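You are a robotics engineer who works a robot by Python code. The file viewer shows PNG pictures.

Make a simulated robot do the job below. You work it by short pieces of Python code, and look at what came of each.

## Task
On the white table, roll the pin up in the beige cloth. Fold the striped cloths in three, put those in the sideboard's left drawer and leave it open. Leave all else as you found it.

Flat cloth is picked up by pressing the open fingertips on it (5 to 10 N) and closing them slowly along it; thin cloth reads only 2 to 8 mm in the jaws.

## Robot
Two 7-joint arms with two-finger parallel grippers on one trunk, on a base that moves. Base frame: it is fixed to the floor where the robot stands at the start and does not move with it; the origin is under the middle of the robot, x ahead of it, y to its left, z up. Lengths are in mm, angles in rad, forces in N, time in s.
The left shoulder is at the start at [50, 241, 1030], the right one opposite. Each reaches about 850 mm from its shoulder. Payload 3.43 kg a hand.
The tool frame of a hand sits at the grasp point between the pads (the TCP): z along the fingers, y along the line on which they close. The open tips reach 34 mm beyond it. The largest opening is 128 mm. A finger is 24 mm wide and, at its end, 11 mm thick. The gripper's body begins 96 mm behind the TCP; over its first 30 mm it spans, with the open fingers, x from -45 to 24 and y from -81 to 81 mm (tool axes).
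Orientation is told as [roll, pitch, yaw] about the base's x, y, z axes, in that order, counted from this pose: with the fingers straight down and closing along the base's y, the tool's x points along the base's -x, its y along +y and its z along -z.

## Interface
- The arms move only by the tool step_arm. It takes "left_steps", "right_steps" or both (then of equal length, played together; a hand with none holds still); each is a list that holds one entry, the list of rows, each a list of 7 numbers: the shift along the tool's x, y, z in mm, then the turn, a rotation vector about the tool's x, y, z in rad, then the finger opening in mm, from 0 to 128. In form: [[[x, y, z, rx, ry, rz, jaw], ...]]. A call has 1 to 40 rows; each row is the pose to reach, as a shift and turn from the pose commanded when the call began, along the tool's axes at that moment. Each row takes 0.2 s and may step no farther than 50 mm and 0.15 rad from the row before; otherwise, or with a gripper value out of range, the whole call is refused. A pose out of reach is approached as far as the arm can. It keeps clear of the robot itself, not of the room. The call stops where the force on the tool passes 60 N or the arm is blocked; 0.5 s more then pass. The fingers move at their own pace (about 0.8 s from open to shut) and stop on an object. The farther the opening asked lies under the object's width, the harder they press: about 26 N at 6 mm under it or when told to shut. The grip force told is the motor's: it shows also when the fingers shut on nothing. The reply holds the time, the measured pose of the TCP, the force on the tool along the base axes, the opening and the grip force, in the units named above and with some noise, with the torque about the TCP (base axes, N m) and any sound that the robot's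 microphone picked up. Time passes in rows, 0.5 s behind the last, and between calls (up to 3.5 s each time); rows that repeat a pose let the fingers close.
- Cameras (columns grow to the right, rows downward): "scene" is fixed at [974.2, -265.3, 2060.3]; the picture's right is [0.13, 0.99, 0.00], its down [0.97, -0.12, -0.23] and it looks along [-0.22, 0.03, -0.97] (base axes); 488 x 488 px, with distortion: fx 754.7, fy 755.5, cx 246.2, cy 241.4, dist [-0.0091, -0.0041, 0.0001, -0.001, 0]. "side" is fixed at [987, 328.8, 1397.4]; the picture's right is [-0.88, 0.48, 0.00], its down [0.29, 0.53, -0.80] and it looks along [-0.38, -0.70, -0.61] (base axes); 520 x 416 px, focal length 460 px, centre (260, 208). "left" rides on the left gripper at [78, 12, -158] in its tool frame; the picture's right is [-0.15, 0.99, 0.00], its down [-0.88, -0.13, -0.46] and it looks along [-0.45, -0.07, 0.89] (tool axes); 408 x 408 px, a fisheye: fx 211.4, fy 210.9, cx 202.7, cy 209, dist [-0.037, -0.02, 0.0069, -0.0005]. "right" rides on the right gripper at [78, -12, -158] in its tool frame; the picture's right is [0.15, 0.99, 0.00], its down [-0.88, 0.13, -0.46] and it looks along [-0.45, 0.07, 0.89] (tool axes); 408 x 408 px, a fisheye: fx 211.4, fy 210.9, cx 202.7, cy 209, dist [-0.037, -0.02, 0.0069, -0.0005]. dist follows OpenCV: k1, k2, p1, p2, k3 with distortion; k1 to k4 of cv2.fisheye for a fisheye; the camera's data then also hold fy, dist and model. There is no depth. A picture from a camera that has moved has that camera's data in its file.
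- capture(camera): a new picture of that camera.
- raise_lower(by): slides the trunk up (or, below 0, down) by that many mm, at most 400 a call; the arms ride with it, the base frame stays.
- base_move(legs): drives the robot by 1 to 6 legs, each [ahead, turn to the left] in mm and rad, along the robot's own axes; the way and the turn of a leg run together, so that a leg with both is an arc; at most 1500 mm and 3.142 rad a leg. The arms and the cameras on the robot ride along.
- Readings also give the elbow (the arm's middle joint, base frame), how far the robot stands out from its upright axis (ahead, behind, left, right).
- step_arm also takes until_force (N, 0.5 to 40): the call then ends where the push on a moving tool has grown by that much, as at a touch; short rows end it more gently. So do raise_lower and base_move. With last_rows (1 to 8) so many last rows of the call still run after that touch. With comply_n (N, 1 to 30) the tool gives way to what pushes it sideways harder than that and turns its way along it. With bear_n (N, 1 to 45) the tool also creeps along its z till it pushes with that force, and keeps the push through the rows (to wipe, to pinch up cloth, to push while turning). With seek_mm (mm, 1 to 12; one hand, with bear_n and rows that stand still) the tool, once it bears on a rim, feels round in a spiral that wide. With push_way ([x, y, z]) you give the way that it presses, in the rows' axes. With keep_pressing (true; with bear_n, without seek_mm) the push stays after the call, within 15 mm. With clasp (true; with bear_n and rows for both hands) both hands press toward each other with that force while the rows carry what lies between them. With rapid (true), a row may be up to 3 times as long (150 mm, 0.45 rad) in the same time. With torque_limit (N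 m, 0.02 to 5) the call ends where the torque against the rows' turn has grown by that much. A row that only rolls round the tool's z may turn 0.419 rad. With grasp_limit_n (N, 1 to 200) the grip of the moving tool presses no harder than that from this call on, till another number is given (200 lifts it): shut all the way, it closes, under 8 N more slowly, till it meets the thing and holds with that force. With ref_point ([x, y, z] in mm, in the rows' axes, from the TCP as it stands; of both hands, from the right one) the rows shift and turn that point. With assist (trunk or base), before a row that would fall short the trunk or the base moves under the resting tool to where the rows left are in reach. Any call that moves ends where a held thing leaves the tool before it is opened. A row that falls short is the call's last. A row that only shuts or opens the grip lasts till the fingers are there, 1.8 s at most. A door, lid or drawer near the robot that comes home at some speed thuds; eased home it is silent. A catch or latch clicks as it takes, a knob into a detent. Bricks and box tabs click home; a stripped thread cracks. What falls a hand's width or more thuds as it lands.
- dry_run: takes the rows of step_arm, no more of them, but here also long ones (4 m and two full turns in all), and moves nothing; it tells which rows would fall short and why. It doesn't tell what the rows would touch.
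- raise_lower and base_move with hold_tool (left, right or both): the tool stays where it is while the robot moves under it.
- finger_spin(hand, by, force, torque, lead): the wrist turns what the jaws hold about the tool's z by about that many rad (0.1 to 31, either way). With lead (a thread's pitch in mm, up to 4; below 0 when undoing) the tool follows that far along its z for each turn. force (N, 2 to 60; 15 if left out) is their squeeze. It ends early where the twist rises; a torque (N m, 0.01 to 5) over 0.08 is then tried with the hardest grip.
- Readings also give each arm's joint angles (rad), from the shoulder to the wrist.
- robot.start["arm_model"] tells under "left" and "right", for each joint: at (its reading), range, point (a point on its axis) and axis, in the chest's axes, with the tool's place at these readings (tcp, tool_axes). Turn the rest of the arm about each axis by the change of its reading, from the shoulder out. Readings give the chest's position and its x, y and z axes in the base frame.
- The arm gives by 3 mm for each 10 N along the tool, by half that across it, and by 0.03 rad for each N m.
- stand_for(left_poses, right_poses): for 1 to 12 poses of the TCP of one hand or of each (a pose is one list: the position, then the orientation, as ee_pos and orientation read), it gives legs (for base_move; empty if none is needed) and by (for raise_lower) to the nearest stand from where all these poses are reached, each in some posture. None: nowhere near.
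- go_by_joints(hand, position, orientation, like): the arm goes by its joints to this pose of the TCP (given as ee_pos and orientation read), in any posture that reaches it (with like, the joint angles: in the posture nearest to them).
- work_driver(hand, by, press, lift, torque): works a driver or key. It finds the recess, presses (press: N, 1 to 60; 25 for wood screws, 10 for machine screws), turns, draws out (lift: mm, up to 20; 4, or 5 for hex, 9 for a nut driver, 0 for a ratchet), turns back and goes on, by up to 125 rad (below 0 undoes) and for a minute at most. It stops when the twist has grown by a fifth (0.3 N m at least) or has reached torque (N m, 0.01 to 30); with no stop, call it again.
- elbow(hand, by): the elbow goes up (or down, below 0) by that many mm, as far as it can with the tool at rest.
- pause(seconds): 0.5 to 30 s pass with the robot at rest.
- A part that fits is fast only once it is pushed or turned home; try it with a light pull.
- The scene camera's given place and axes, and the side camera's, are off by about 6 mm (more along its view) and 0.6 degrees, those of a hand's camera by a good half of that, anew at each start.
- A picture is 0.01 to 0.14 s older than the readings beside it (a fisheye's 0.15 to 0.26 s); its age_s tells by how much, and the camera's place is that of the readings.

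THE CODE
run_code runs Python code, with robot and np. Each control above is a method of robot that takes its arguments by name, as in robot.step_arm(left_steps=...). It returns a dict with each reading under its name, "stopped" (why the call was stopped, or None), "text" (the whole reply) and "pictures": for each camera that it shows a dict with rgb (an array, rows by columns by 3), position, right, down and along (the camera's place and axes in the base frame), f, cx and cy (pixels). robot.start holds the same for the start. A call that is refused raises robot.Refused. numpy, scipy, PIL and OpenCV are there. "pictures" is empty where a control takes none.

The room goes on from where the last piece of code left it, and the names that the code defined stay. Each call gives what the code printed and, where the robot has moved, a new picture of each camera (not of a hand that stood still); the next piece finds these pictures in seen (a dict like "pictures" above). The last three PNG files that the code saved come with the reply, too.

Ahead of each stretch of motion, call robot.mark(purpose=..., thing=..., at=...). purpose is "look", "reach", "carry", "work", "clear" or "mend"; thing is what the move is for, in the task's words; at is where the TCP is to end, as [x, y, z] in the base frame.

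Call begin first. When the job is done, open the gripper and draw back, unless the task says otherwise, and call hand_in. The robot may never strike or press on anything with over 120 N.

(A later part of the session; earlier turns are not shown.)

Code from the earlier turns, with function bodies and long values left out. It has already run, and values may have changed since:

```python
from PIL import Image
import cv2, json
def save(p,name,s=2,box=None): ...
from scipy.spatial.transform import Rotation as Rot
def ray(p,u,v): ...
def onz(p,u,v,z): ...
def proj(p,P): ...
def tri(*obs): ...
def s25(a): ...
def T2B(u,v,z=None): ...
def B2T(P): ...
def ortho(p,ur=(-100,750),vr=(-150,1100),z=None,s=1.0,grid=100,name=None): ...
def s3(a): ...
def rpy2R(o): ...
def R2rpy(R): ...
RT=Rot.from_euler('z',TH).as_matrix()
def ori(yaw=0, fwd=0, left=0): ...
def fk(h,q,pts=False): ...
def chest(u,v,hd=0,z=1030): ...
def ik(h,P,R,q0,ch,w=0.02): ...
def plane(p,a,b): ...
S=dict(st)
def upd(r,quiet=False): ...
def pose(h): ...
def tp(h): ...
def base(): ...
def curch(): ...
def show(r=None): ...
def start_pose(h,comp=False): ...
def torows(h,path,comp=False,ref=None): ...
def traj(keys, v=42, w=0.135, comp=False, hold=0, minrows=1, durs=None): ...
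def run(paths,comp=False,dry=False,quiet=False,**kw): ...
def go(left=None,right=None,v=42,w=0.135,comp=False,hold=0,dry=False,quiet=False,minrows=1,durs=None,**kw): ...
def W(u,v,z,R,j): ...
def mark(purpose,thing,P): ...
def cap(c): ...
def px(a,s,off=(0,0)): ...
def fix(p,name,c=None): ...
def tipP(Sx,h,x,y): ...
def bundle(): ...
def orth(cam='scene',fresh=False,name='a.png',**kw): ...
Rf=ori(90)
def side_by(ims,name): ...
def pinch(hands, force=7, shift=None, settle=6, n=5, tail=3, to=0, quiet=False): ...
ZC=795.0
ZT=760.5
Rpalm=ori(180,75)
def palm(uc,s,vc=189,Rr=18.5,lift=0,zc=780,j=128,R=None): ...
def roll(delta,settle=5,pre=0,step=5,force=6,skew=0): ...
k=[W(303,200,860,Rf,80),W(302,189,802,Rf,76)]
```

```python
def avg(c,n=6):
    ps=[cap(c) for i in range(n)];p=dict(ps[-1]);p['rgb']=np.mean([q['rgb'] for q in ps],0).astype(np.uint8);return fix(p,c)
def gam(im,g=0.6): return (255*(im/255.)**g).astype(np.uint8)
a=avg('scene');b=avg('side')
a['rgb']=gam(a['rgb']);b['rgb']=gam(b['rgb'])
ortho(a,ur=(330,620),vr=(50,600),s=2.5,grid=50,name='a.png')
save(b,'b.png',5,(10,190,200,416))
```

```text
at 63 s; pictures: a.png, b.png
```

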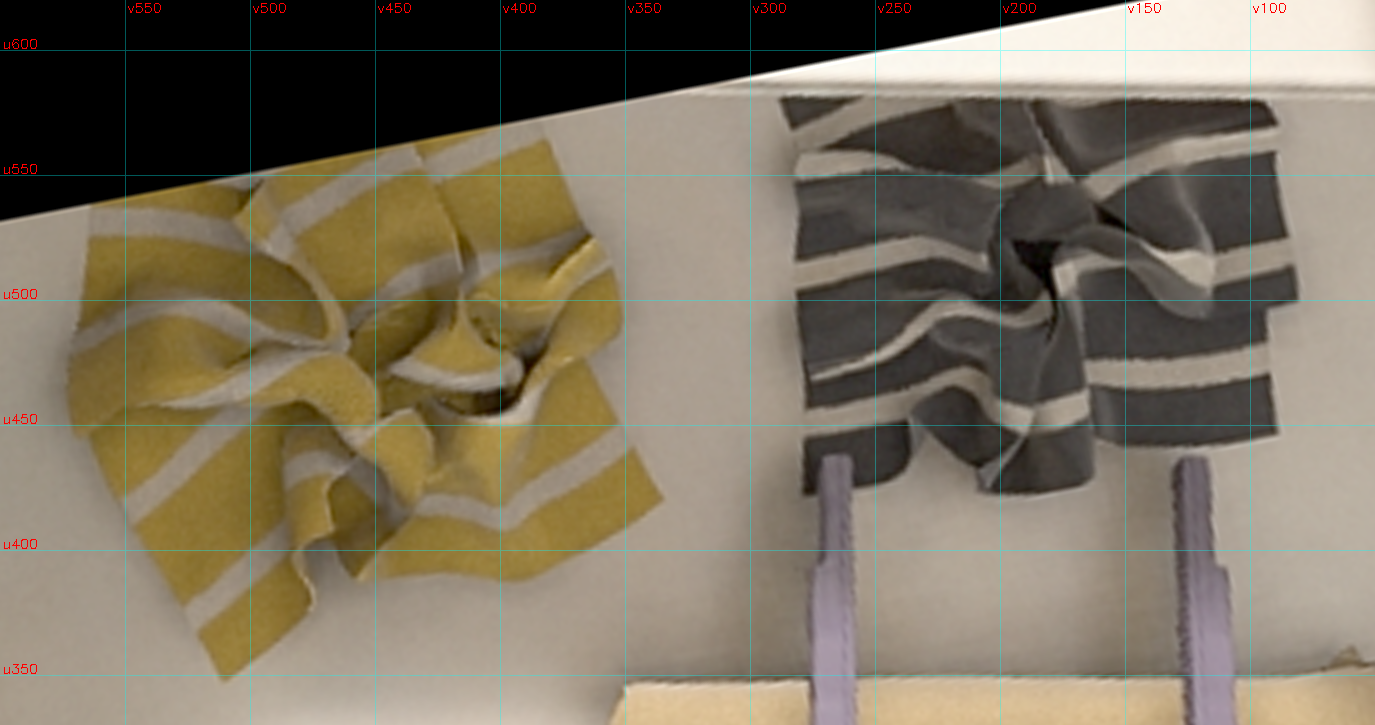

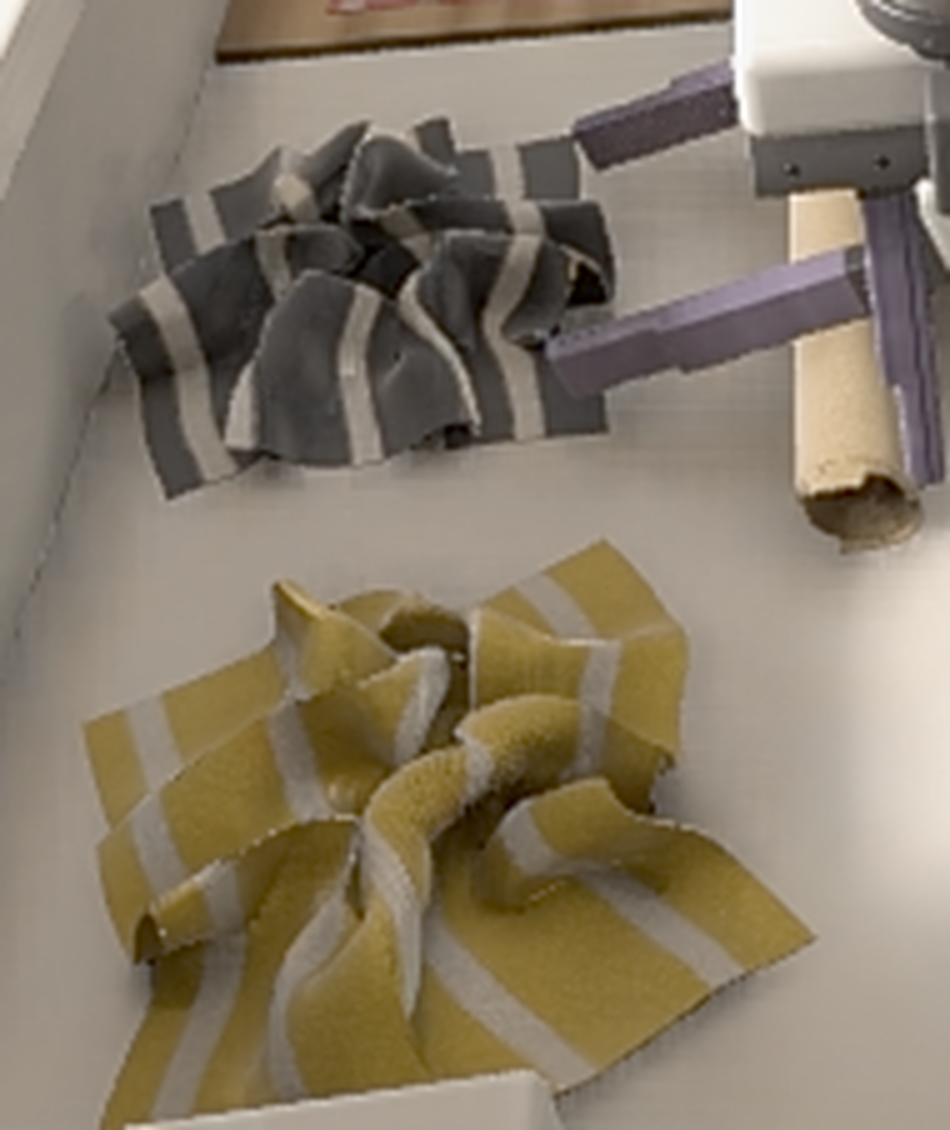

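```python
b=avg('side')
save(b,'a.png',6,(0,330,200,416))
for uv in[(120,404),(35,415),(123,415)]:
    o,d=ray(b,*uv);print([B2T(o+d*(z-o[2])/d[2]).round() for z in(760,850,950,1100,1250,1350)])
save(gam(avg('left')['rgb'],0.8),'b.png',3)
save(gam(avg('right')['rgb'],0.8),'c.png',3)
```

```text
[array([425., 543., 760.]), array([405., 599., 850.]), array([383., 660., 950.]), array([ 351.,  753., 1100.]), array([ 318.,  845., 1250.]), array([ 296.,  907., 1350.])]
[array([544., 540., 760.]), array([508., 596., 850.]), array([467., 658., 950.]), array([ 407.,  752., 1100.]), array([ 346.,  845., 1250.]), array([ 306.,  907., 1350.])]
[array([419., 561., 760.]), array([401., 614., 850.]), array([380., 673., 950.]), array([ 348.,  761., 1100.]), array([ 317.,  850., 1250.]), array([ 296.,  908., 1350.])]
at 63 s; pictures: a.png, b.png, c.png
```

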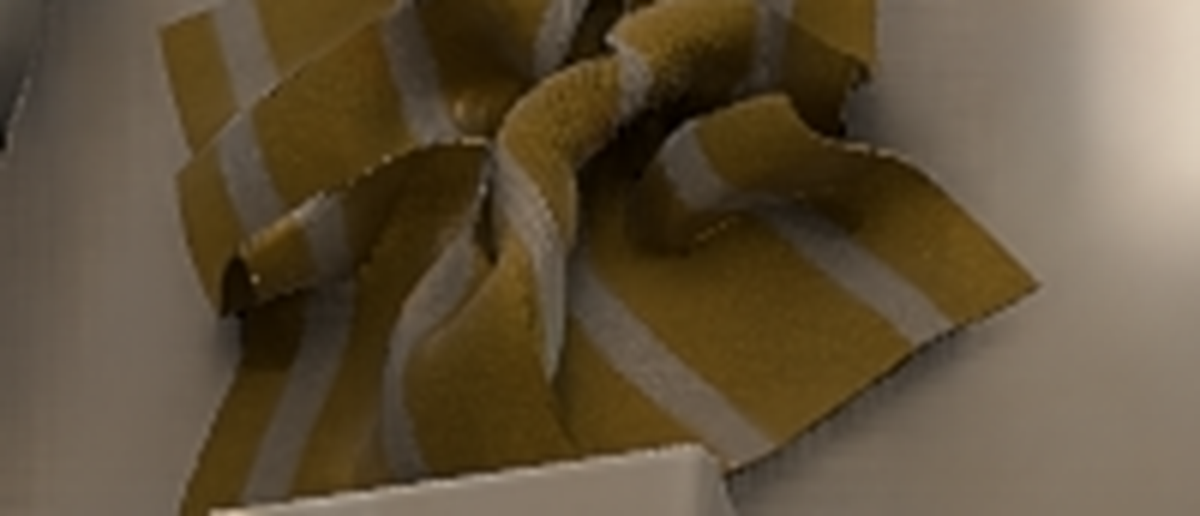

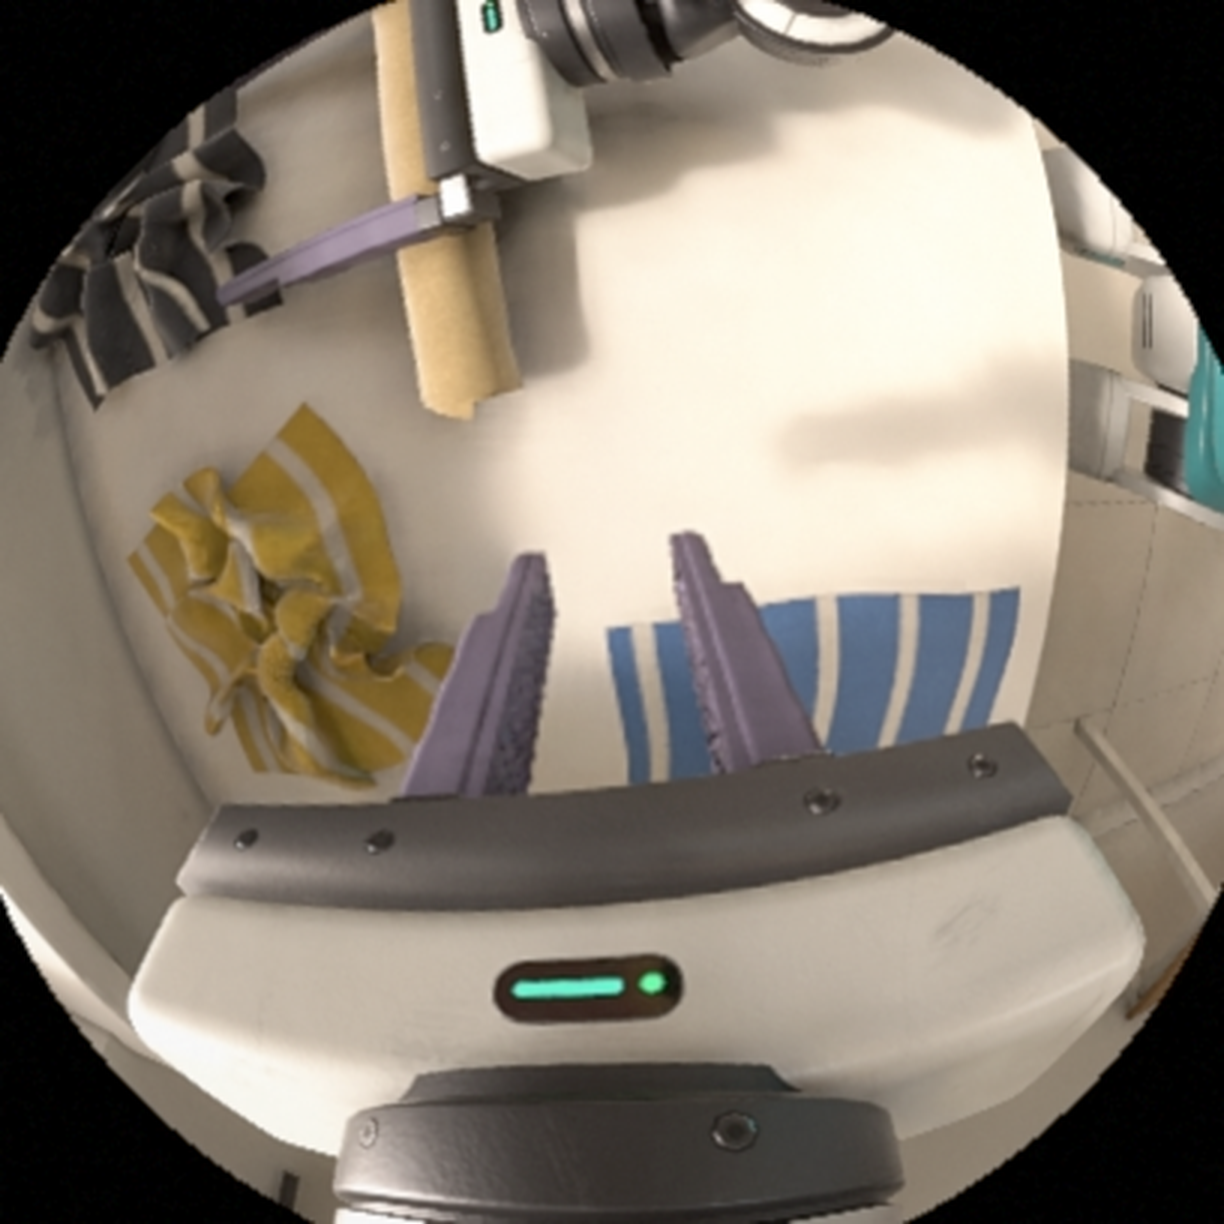

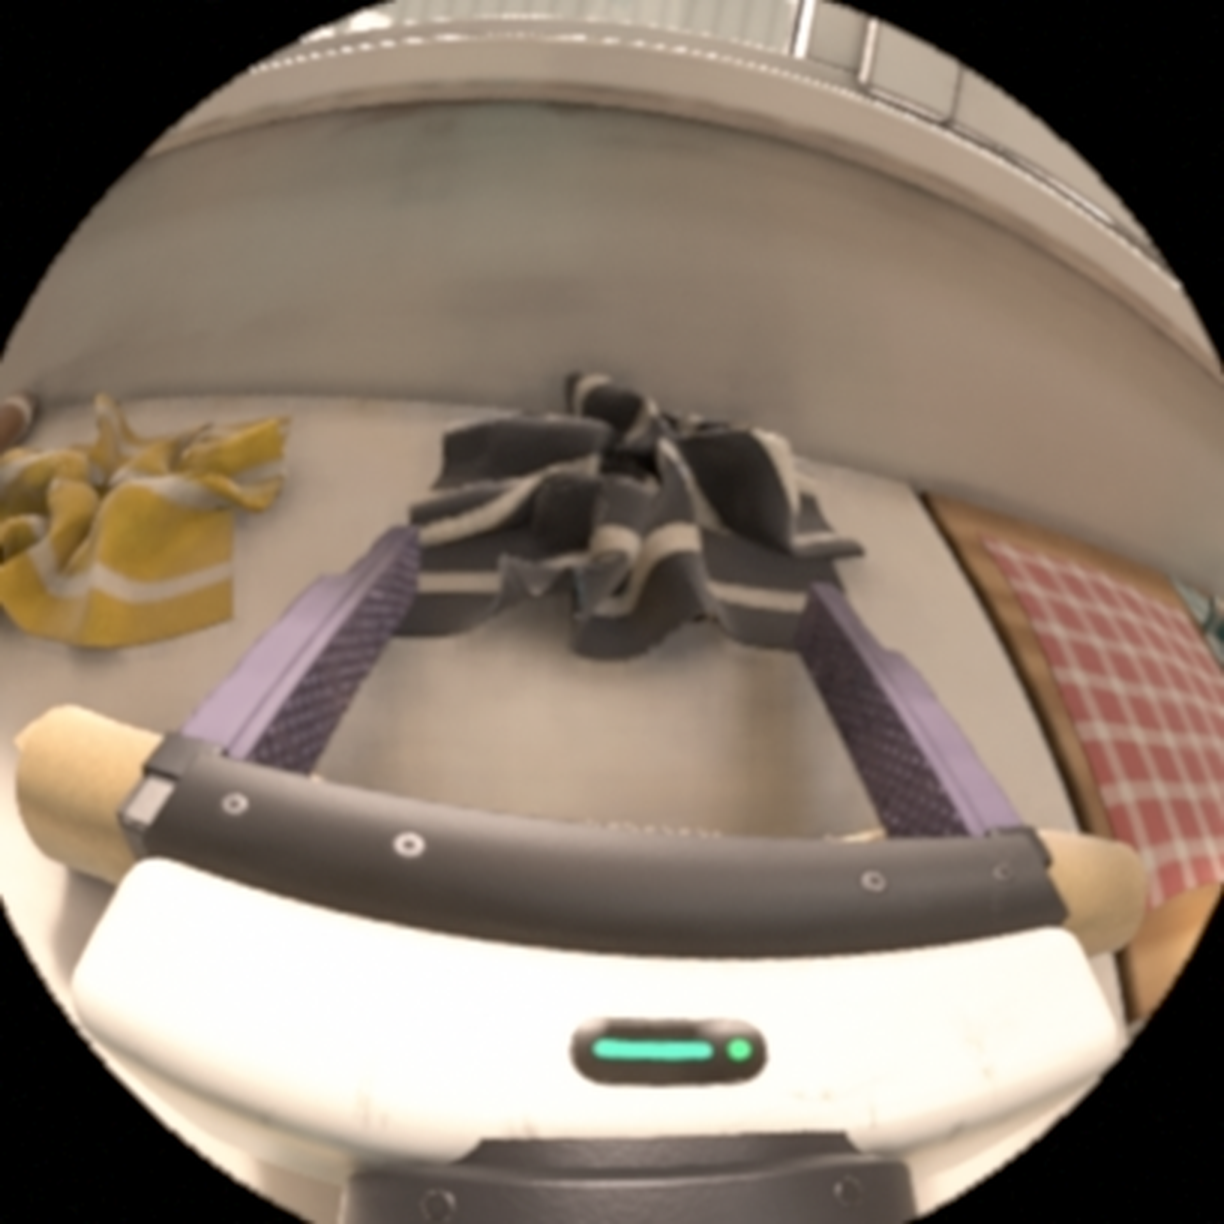

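```python
def slant(az,tilt,flip=180):
    # fingers lean toward azimuth az (deg, 0 = away, + = left); jaws level and across that direction
    return RT@Rot.from_euler('z',np.radians(az)).as_matrix()@RT.T@ori(flip,tilt)
def at_tip(u,v,h,R,j):
    # TCP pose with the lowest edge of the fingertips h above the cloth at (u,v)
    xz=R[2,0];x=0 if abs(xz)<0.03 else -12*np.sign(xz)
    return (T2B(u,v,ZC-34+h)-R@np.array([x,0,34.]),R,j)
def chk(h,poses,ch=None,q=None):
    q=np.array(S[h+'_joint angles']) if q is None else q;ch=curch() if ch is None else ch
    for P,R,j in poses:
        q,e,ea,el=ik(h,P,R,q,ch);print(h[0],B2T(P).round(),q,'err',round(e),round(ea,2),'elbow',B2T(ch[0]+ch[1]@el).round())
    return q
for t in(25,30,35):
    chk('right',[at_tip(459,112,0,slant(15,t),28)]);chk('left',[at_tip(437,258,0,slant(-30,t),28)])
```

```text
r [456. 111. 797.] [ 1.56  0.07 -1.68  0.59  1.56 -1.03 -2.98] err 18 0.06 elbow [  45.    5. 1026.]
l [434. 260. 797.] [ 1.68  0.13 -1.94  0.8  -1.37  0.98  0.3 ] err 0 0.0 elbow [ 123.  504. 1057.]
r [453. 110. 796.] [ 1.55  0.11 -1.68  0.64  1.56 -0.96 -2.98] err 7 0.02 elbow [  42.   -7. 1022.]
l [431. 261. 796.] [ 1.68  0.22 -1.93  0.98 -1.51  0.87  0.44] err 0 0.0 elbow [ 124.  532. 1059.]
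r [450. 109. 796.] [ 1.4   0.16 -1.29  0.75  1.18 -1.01 -2.98] err 0 0.0 elbow [ 35. -24. 983.]
l [429. 263. 796.] [ 1.65  0.3  -1.87  1.12 -1.7   0.81  0.58] err 0 0.0 elbow [ 123.  557. 1050.]
at 63 s; pictures: none, as the robot has not moved
```

```python
RL=slant(-30,35);RR=slant(15,35,0)
gl=at_tip(437,258,0,RL,28);gr=at_tip(459,112,0,RR,28)
def up(w,dz,du=0,dv=0,j=None): return (w[0]+RT@np.array([du,dv,dz]),w[1],w[2] if j is None else j)
kr=[W(402,197,818,Rpalm,128),W(395,150,875,ori(165,65),80),W(400,105,890,ori(90,40),28),up(gr,32,-12,-3)]
kl=[W(278,408,895,ori(93,1),40),W(310,385,895,ori(110,10),34),W(380,320,880,slant(-35,28,175),28),up(gl,32,-10,6)]
pth=traj({'left':kl,'right':kr},comp=True)
chk('right',pth['right'][3::4]+[gr]);run(pth,comp=True,dry=True)
```

```text
r [395. 150. 875.] [ 1.59  0.4  -1.77  1.58  0.41 -1.   -1.35] err 0 0.0 elbow [  12.  -92. 1032.]
r [396. 124. 885.] [ 1.57  0.4  -1.61  1.52  0.64 -1.11 -1.16] err 0 0.0 elbow [  11.  -93. 1029.]
r [398. 109. 889.] [ 1.54  0.38 -1.46  1.39  0.85 -1.19 -0.95] err 0 0.0 elbow [  14.  -88. 1024.]
r [401. 105. 889.] [ 1.51  0.34 -1.33  1.25  0.99 -1.25 -0.7 ] err 0 0.0 elbow [  19.  -77. 1018.]
r [414. 105. 870.] [ 1.45  0.28 -1.23  1.1   1.01 -1.24 -0.29] err 0 0.0 elbow [  25.  -60. 1001.]
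r [430. 106. 841.] [ 1.39  0.22 -1.14  0.95  1.03 -1.19  0.05] err 0 0.0 elbow [ 29. -44. 983.]
r [450. 109. 796.] [ 1.33  0.14 -1.11  0.74  1.03 -1.07  0.12] err 0 0.0 elbow [ 33. -17. 968.]
DRY 27 rows: every row is in reach
at 63 s; pictures: scene, side
```

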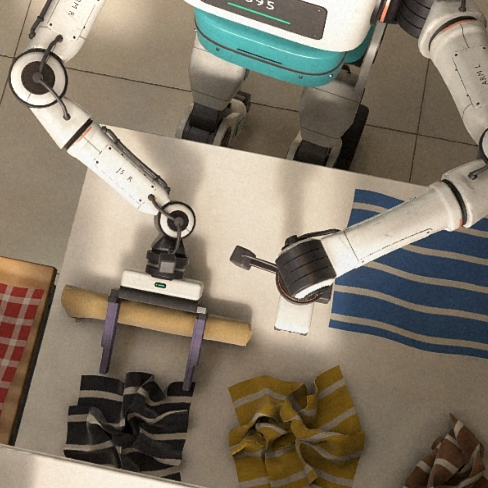

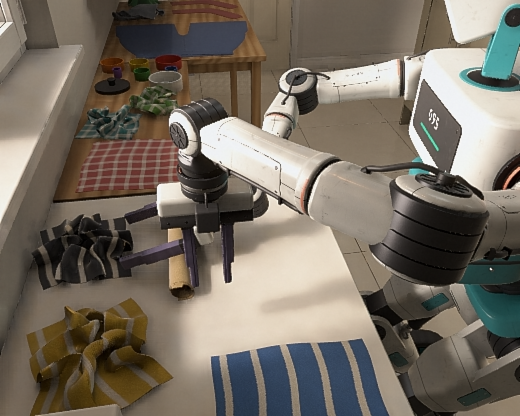

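```python
mark('reach','black striped cloth',gl[0])
run(pth,comp=True)
def tips_overlay(im,w,ur,vr,s,col=(255,0,0)):
    P,R,j=w
    for sg in(-1,1):
        pts=[B2T(P+R@np.array([x,sg*y,34]))[:2] for x,y in((-12,j/2),(12,j/2),(12,j/2+11),(-12,j/2+11))]
        pp=np.array([[(vr[1]-p[1])*s,(ur[1]-p[0])*s] for p in pts]).round().astype(np.int32)
        cv2.polylines(im,[pp],True,col,1)
    return im
def near(h,w,half=70,s=4,g=0.7,cam=None,z=None):
    c=B2T(w[0]+w[1]@np.array([0,0,34.]));ur=(c[0]-half,c[0]+half);vr=(c[1]-half,c[1]+half)
    p=avg(cam or h,3);p['rgb']=gam(p['rgb'],g)
    return tips_overlay(ortho(p,ur=ur,vr=vr,s=s,grid=20,z=z),w,ur,vr,s)
side_by([near('left',gl),near('right',gr)],'a.png')
```

```text
t 69.1 stopped None base [-271.5  302.    -9.4] chest z 1030.2
  l [419.  268.1 826.9] z [ 0.49 -0.29 -0.82] x [ 0.72 -0.4   0.57] F [-0.7  0.2 -0.6] w 27.8 g 0.0 q [ 1.77  0.33 -1.96  1.2  -1.61  0.82  0.61]
  r [435.8 105.9 823. ] z [ 0.56  0.15 -0.81] x [-0.78 -0.21 -0.58] F [-0.5  1.5  0.8] w 28.5 g 0.1 q [ 1.32  0.21 -1.06  0.92  0.98 -1.15  0.19]
  | left joints allow a turn about the tool's z of: [3.491, -2.269] | right joints allow a turn about the tool's z of: [3.316, -3.316]
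at 69 s; pictures: scene, right, left, side, a.png
```

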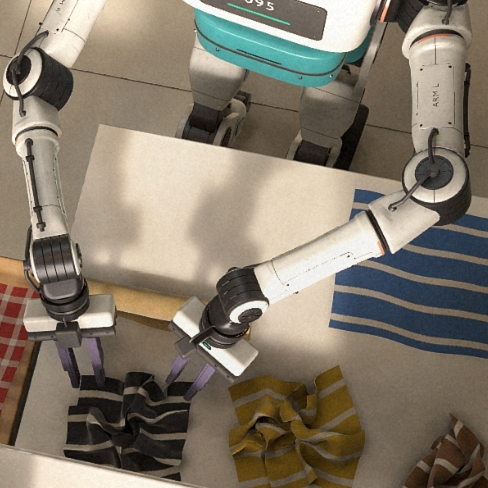

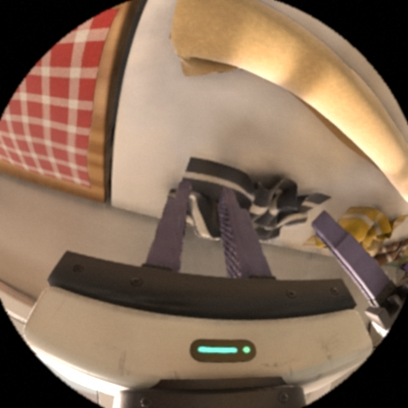

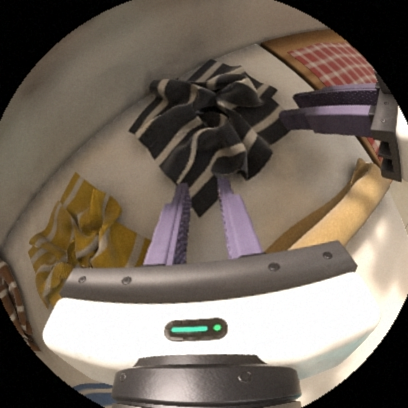

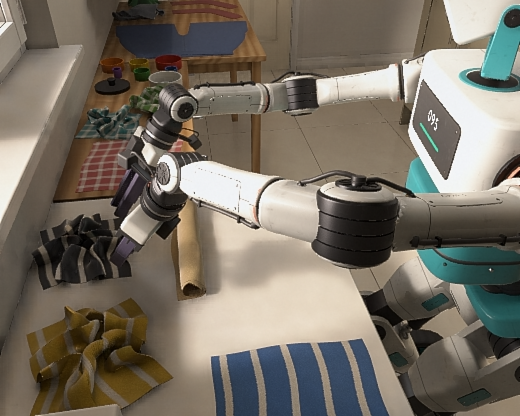

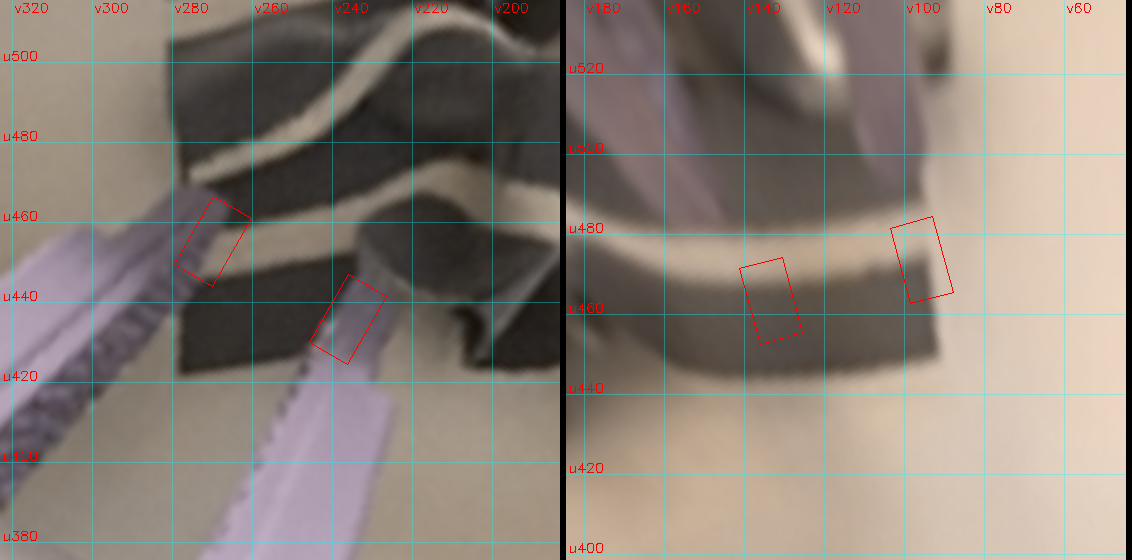

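```python
gl=at_tip(440,259.5,2,RL,27);gr=at_tip(458,114,2,RR,27)
go(left=[up(gl,10),gl],right=[up(gr,10),gr],v=12,quiet=True)
mark('work','black striped cloth',gl[0])
pinch(['left','right'],8,settle=4)
def zoom(name='a.png',box=(110,90,300,280),g=0.7,s=3.5):
    side_by([np.array(Image.fromarray(gam(avg(h,3)['rgb'],g)).crop(box).resize((int((box[2]-box[0])*s),int((box[3]-box[1])*s)),Image.LANCZOS)) for h in('left','right')],name)
zoom()
```

```text
t 78.1 stopped None base [-271.5  302.    -9.4] chest z 1030.2
  l [436.8 260.4 796.3] z [ 0.5  -0.29 -0.81] x [ 0.7  -0.41  0.58] F [-3.5  1.1  7.6] w 2.6 g 3.6 q [ 1.68  0.27 -1.95  1.07 -1.61  0.76  0.54]
  r [454.5 113.8 796.3] z [ 0.56  0.15 -0.82] x [-0.79 -0.21 -0.58] F [-3.1  0.   7.1] w 4.4 g 3.1 q [ 1.33  0.1  -1.05  0.69  0.98 -1.07  0.1 ]
  | left joints allow a turn about the tool's z of: [3.491, -2.443] | right joints allow a turn about the tool's z of: [3.142, -3.142]
at 78 s; pictures: scene, right, left, side, a.png
```

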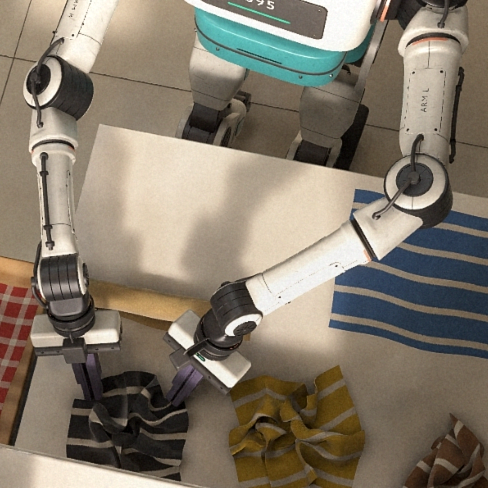

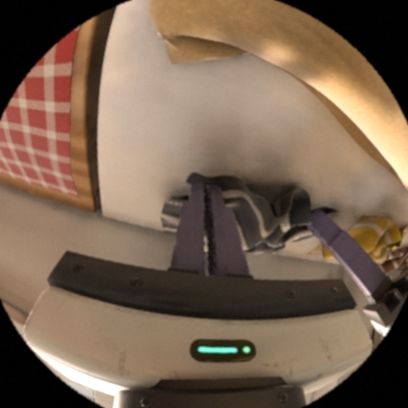

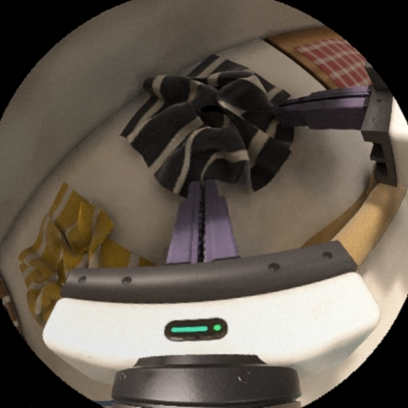

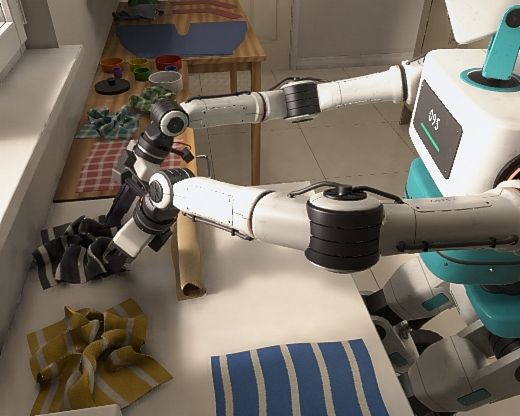

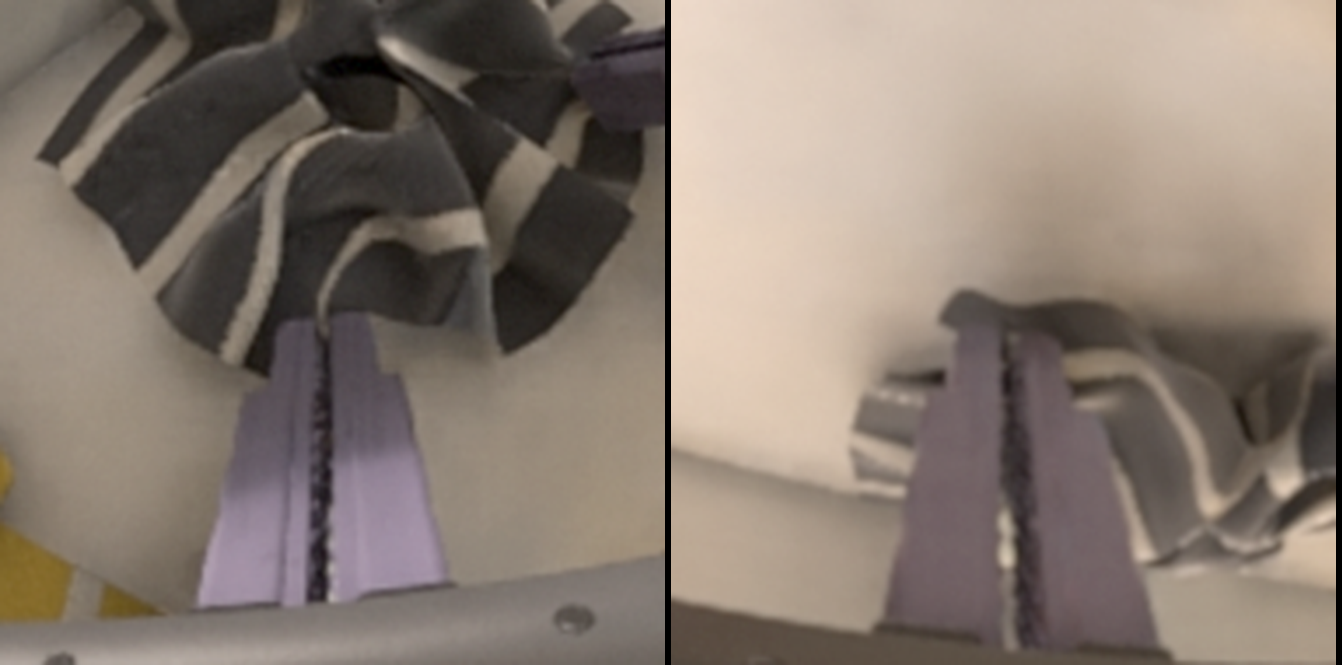

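```python
def tipw(h):
    P,R=pose(h);return B2T(P+R@np.array([0,0,34.]))
def tipat(u,v,h,R,j=0):
    # TCP pose whose fingertip centre is h above the table
    return (T2B(u,v,ZT+h)-R@np.array([0,0,34.]),R,j)
print(tipw('left'),tipw('right'))
mark('work','black striped cloth',tipat(440,290,100,RL)[0])
go(left=[tipat(452,252,12,RL),tipat(445,262,55,RL),tipat(440,285,110,RL)],right=[tipat(472,119,12,RR),tipat(460,112,55,RR),tipat(440,100,110,RR)],v=25,comp=True,durs=[2.5,0,0])
zoom(box=(60,40,360,300),s=2.2)
```

```text
[453.87 250.33 768.63] [473.55 118.85 768.59]
t 79.8 stopped stopped in row 6 (right hand): the held thing left the tool; the commanded pose is now the measured one base [-271.5  302.    -9.4] chest z 1030.2
  l [426.  277.5 851.7] z [ 0.49 -0.28 -0.82] x [ 0.71 -0.41  0.57] F [-0.6 -0.4 -2.7] w 2.6 g 3.1 q [ 1.79  0.35 -1.92  1.18 -1.58  0.86  0.55]
  r [436.5 103.6 850.8] z [ 0.55  0.15 -0.83] x [-0.8  -0.22 -0.56] F [ 1.4  0.8 -0.2] w 0.0 g 20.4 q [ 1.38  0.18 -1.02  0.87  0.99 -1.23  0.15]
  | left joints allow a turn about the tool's z of: [3.491, -2.443] | right joints allow a turn about the tool's z of: [3.316, -3.142] | stopped in row 6 (right hand): the held thing left the tool; the commanded pose is now the measured one
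at 80 s; pictures: scene, right, left, side, a.png
```

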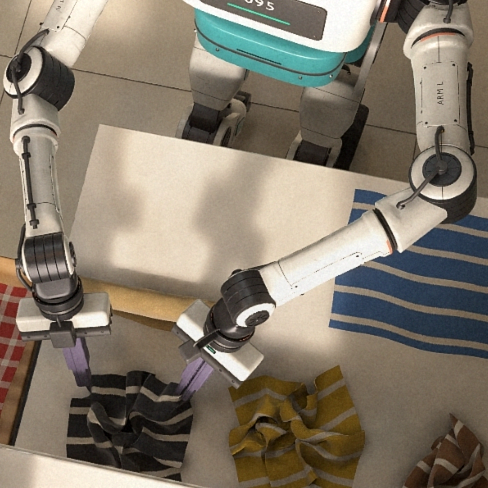

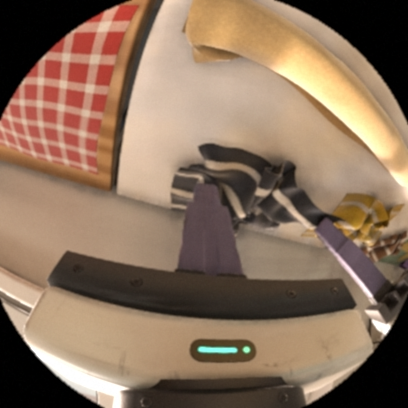

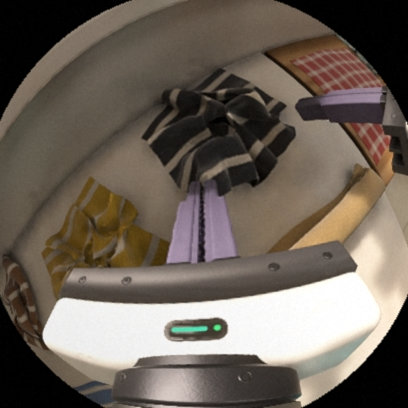

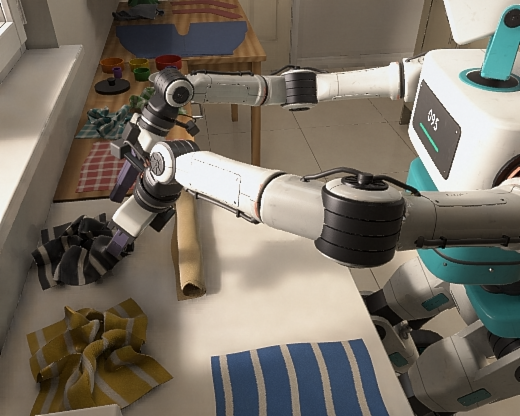

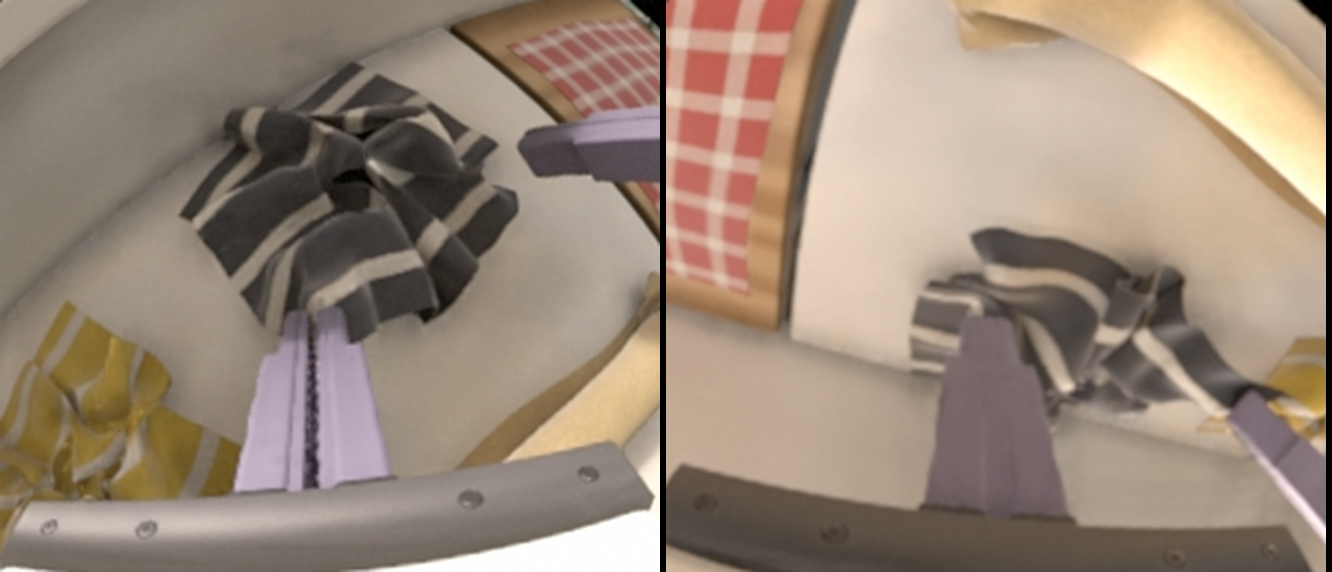

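```python
print(S['text'])
mark('mend','black striped cloth',pose('left')[0])
r=upd(robot.step_arm(left_steps=[[[0,0,0,0,0,0,0]]],grasp_limit_n=25))
print(r['text'])
```

```text
clock: 79.8
left_ee_pos: [905.1, -342.8, 851.7]
left_orientation: [-0.002, 0.607, 2.286]
left_force: [-0.7, -0.2, -2.7]
left_ft_torque: [-0.21, -0.1, 0.18]
left_width: 2.6
left_grasp_force: 3.1
left_joint angles: [1.792, 0.349, -1.916, 1.185, -1.58, 0.862, 0.546]
left_elbow: [709.0, 36.0, 1089.0]
right_ee_pos: [858.5, -510.6, 850.8]
right_orientation: [-0.002, -0.6, -0.065]
right_force: [1.6, 0.3, -0.2]
right_ft_torque: [0.0, 0.3, -0.01]
right_width: 0.0
right_grasp_force: 20.4
right_joint angles: [1.375, 0.185, -1.023, 0.873, 0.993, -1.227, 0.152]
right_elbow: [432.0, -508.0, 981.0]
left joints allow a turn about the tool's z of: [3.491, -2.443]
right joints allow a turn about the tool's z of: [3.316, -3.142]
trunk travel left (down, up): [-201.0, 200.0]
robot x, y, heading: [253.6, -92.6, -0.496]
stands out: [760.0, 280.0, 400.0, 360.0]
chest position: [252.1, -93.4, 1030.2]
chest axes: [[0.8822, -0.4709, 0.0001], [0.4709, 0.8822, 0.0], [-0.0001, 0.0, 1.0]]
stopped in row 6 (right hand): the held thing left the tool; the commanded pose is now the measured one
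t 80.3 stopped None base [-271.5  302.    -9.4] chest z 1030.2
  l [426.  277.5 851.9] z [ 0.49 -0.28 -0.82] x [ 0.71 -0.41  0.57] F [-0.6 -0.3 -2.8] w 2.6 g 3.2 q [ 1.79  0.35 -1.92  1.18 -1.58  0.86  0.55]
  r [436.5 103.7 851.1] z [ 0.54  0.15 -0.83] x [-0.8  -0.22 -0.56] F [ 1.1  0.1 -0.6] w 0.0 g 20.5 q [ 1.38  0.18 -1.02  0.87  0.99 -1.23  0.15]
  | left joints allow a turn about the tool's z of: [3.491, -2.443]
clock: 80.3
left_ee_pos: [905.1, -342.7, 851.9]
left_orientation: [-0.002, 0.607, 2.286]
left_force: [-0.7, -0.1, -2.8]
left_mean force: [-0.67, -0.15, -2.74]
left_ft_torque: [-0.25, -0.12, 0.19]
left_width: 2.6
left_grasp_force: 3.2
left_joint angles: [1.792, 0.349, -1.916, 1.185, -1.581, 0.862, 0.548]
left_elbow: [709.0, 36.0, 1089.0]
right_ee_pos: [858.5, -510.5, 851.1]
right_orientation: [-0.002, -0.6, -0.063]
right_force: [1.1, -0.3, -0.6]
right_mean force: [1.1, -0.24, -0.6]
right_ft_torque: [0.06, 0.13, 0.02]
right_width: 0.0
right_grasp_force: 20.5
right_joint angles: [1.377, 0.185, -1.023, 0.874, 0.993, -1.227, 0.152]
right_elbow: [432.0, -508.0, 981.0]
left joints allow a turn about the tool's z of: [3.491, -2.443]
trunk travel left (down, up): [-201.0, 200.0]
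robot x, y, heading: [253.6, -92.6, -0.496]
stands out: [760.0, 280.0, 400.0, 360.0]
chest position: [252.2, -93.4, 1030.2]
chest axes: [[0.8822, -0.4709, 0.0], [0.4709, 0.8822, 0.0], [0.0, 0.0, 1.0]]
at 80 s; pictures: scene, side
```

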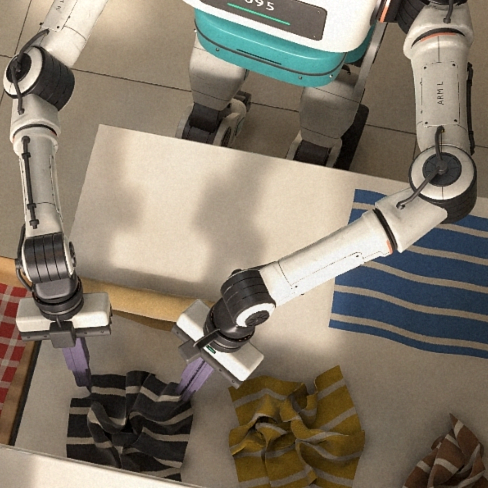

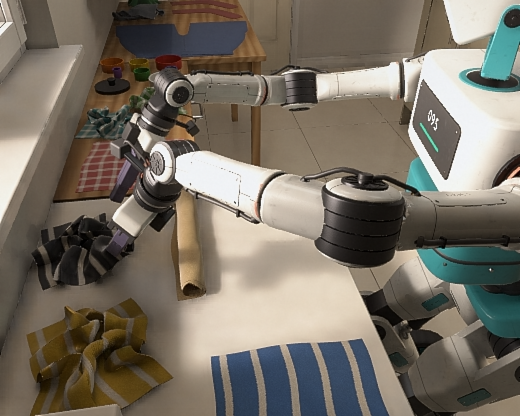

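```python
ims=[]
for c in('scene','left','right'):
    p=avg(c,4);p['rgb']=gam(p['rgb'],0.6);ims.append(ortho(p,ur=(410,560),vr=(60,200),s=3.3,grid=20))
side_by(ims,'a.png')
save(gam(avg('right')['rgb'],0.6),'b.png',7,(150,120,310,240))
save(gam(avg('left')['rgb'],0.6),'c.png',7,(170,70,340,210))
```

```text
at 80 s; pictures: a.png, b.png, c.png
```

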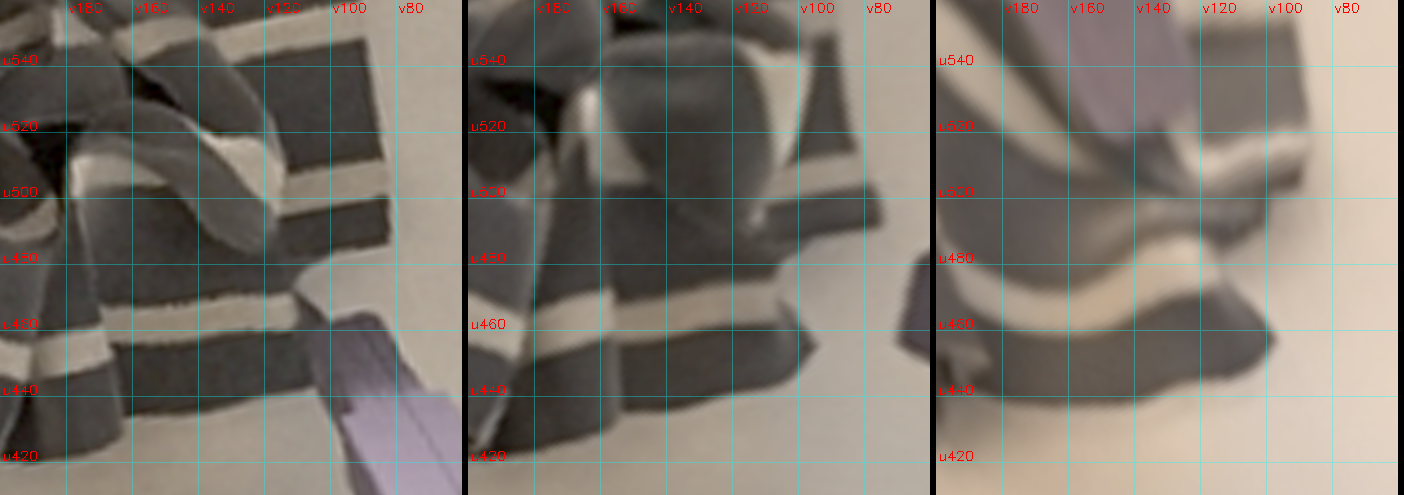

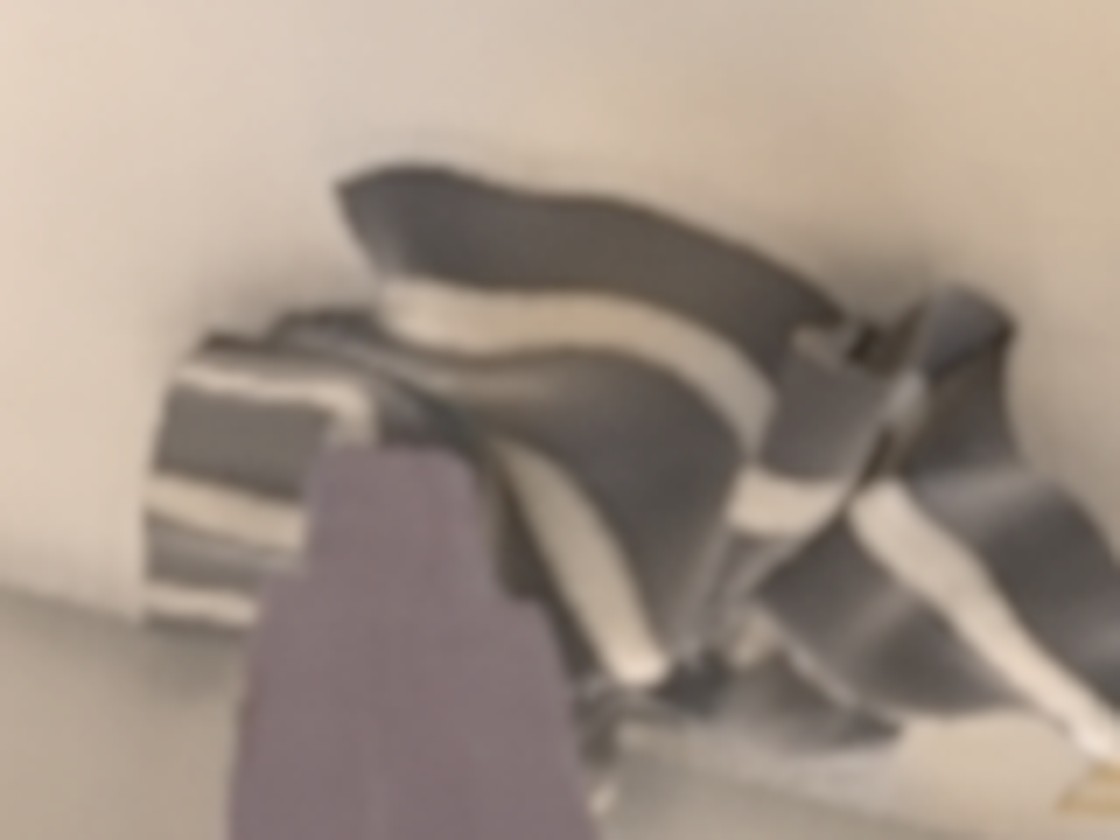

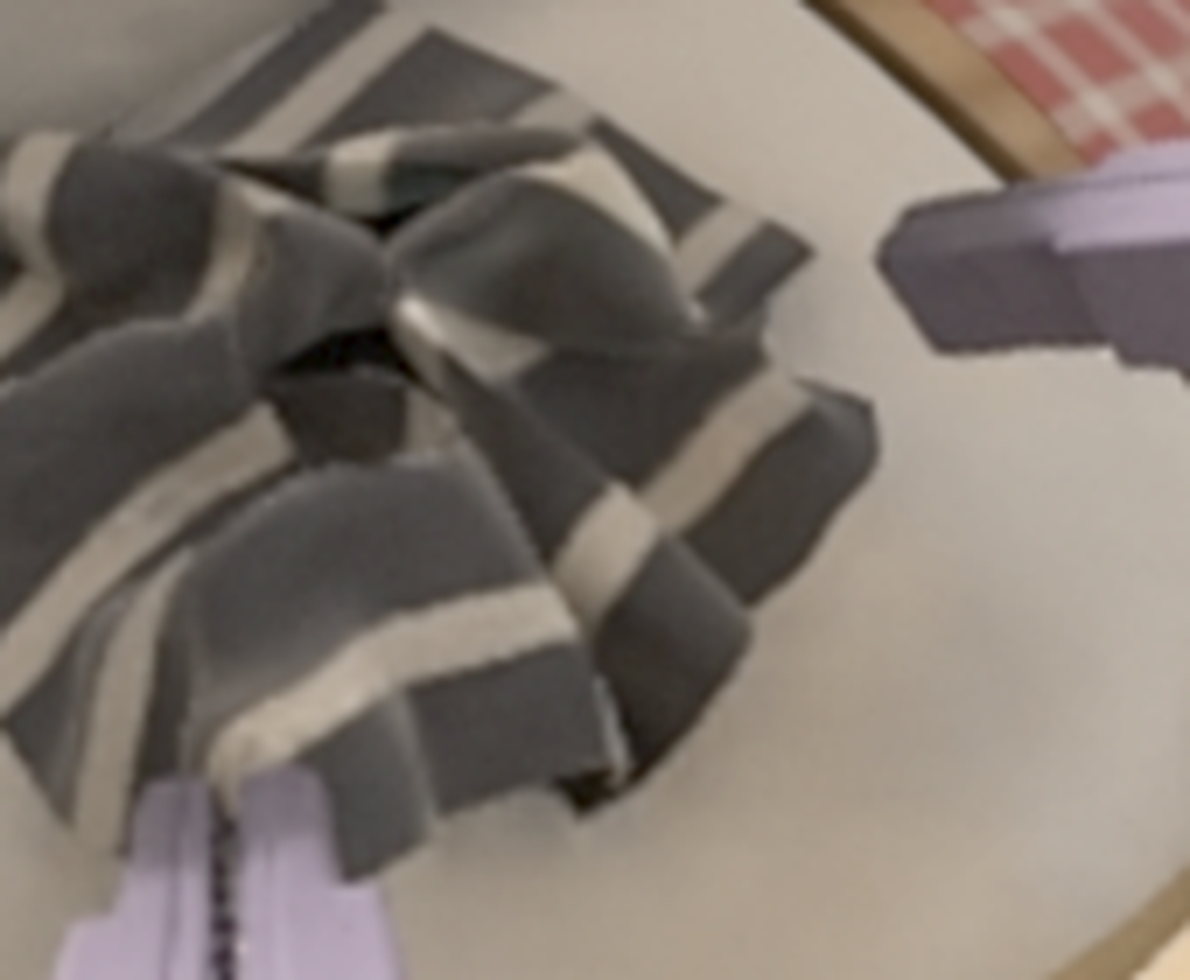

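```python
p=avg('scene',3)
ortho(p,ur=(-300,100),vr=(0,600),s=2,grid=50,name='a.png')
ch=chest(-202,294,-3.7)
for t in(5,10,15):
    chk('right',[at_tip(448,128,0,slant(8,t,0),36)],ch)
chk('left',[(*pose('left'),0)],ch)
```

```text
r [457. 129. 796.] [ 1.49 -0.06 -1.04  0.31  1.03 -1.57  0.12] err 0 0.0 elbow [ 142.   66. 1017.]
r [454. 129. 797.] [ 1.4   0.12 -1.07  0.71  1.04 -1.58  0.3 ] err 0 0.0 elbow [137.  11. 987.]
r [451. 128. 797.] [ 1.34  0.22 -1.07  0.94  1.02 -1.54  0.4 ] err 0 0.0 elbow [129. -19. 970.]
l [426. 278. 852.] [ 1.85  0.34 -1.93  1.45 -1.69  0.87  0.77] err 0 0.0 elbow [ 158.  597. 1105.]
at 80 s; pictures: a.png
```

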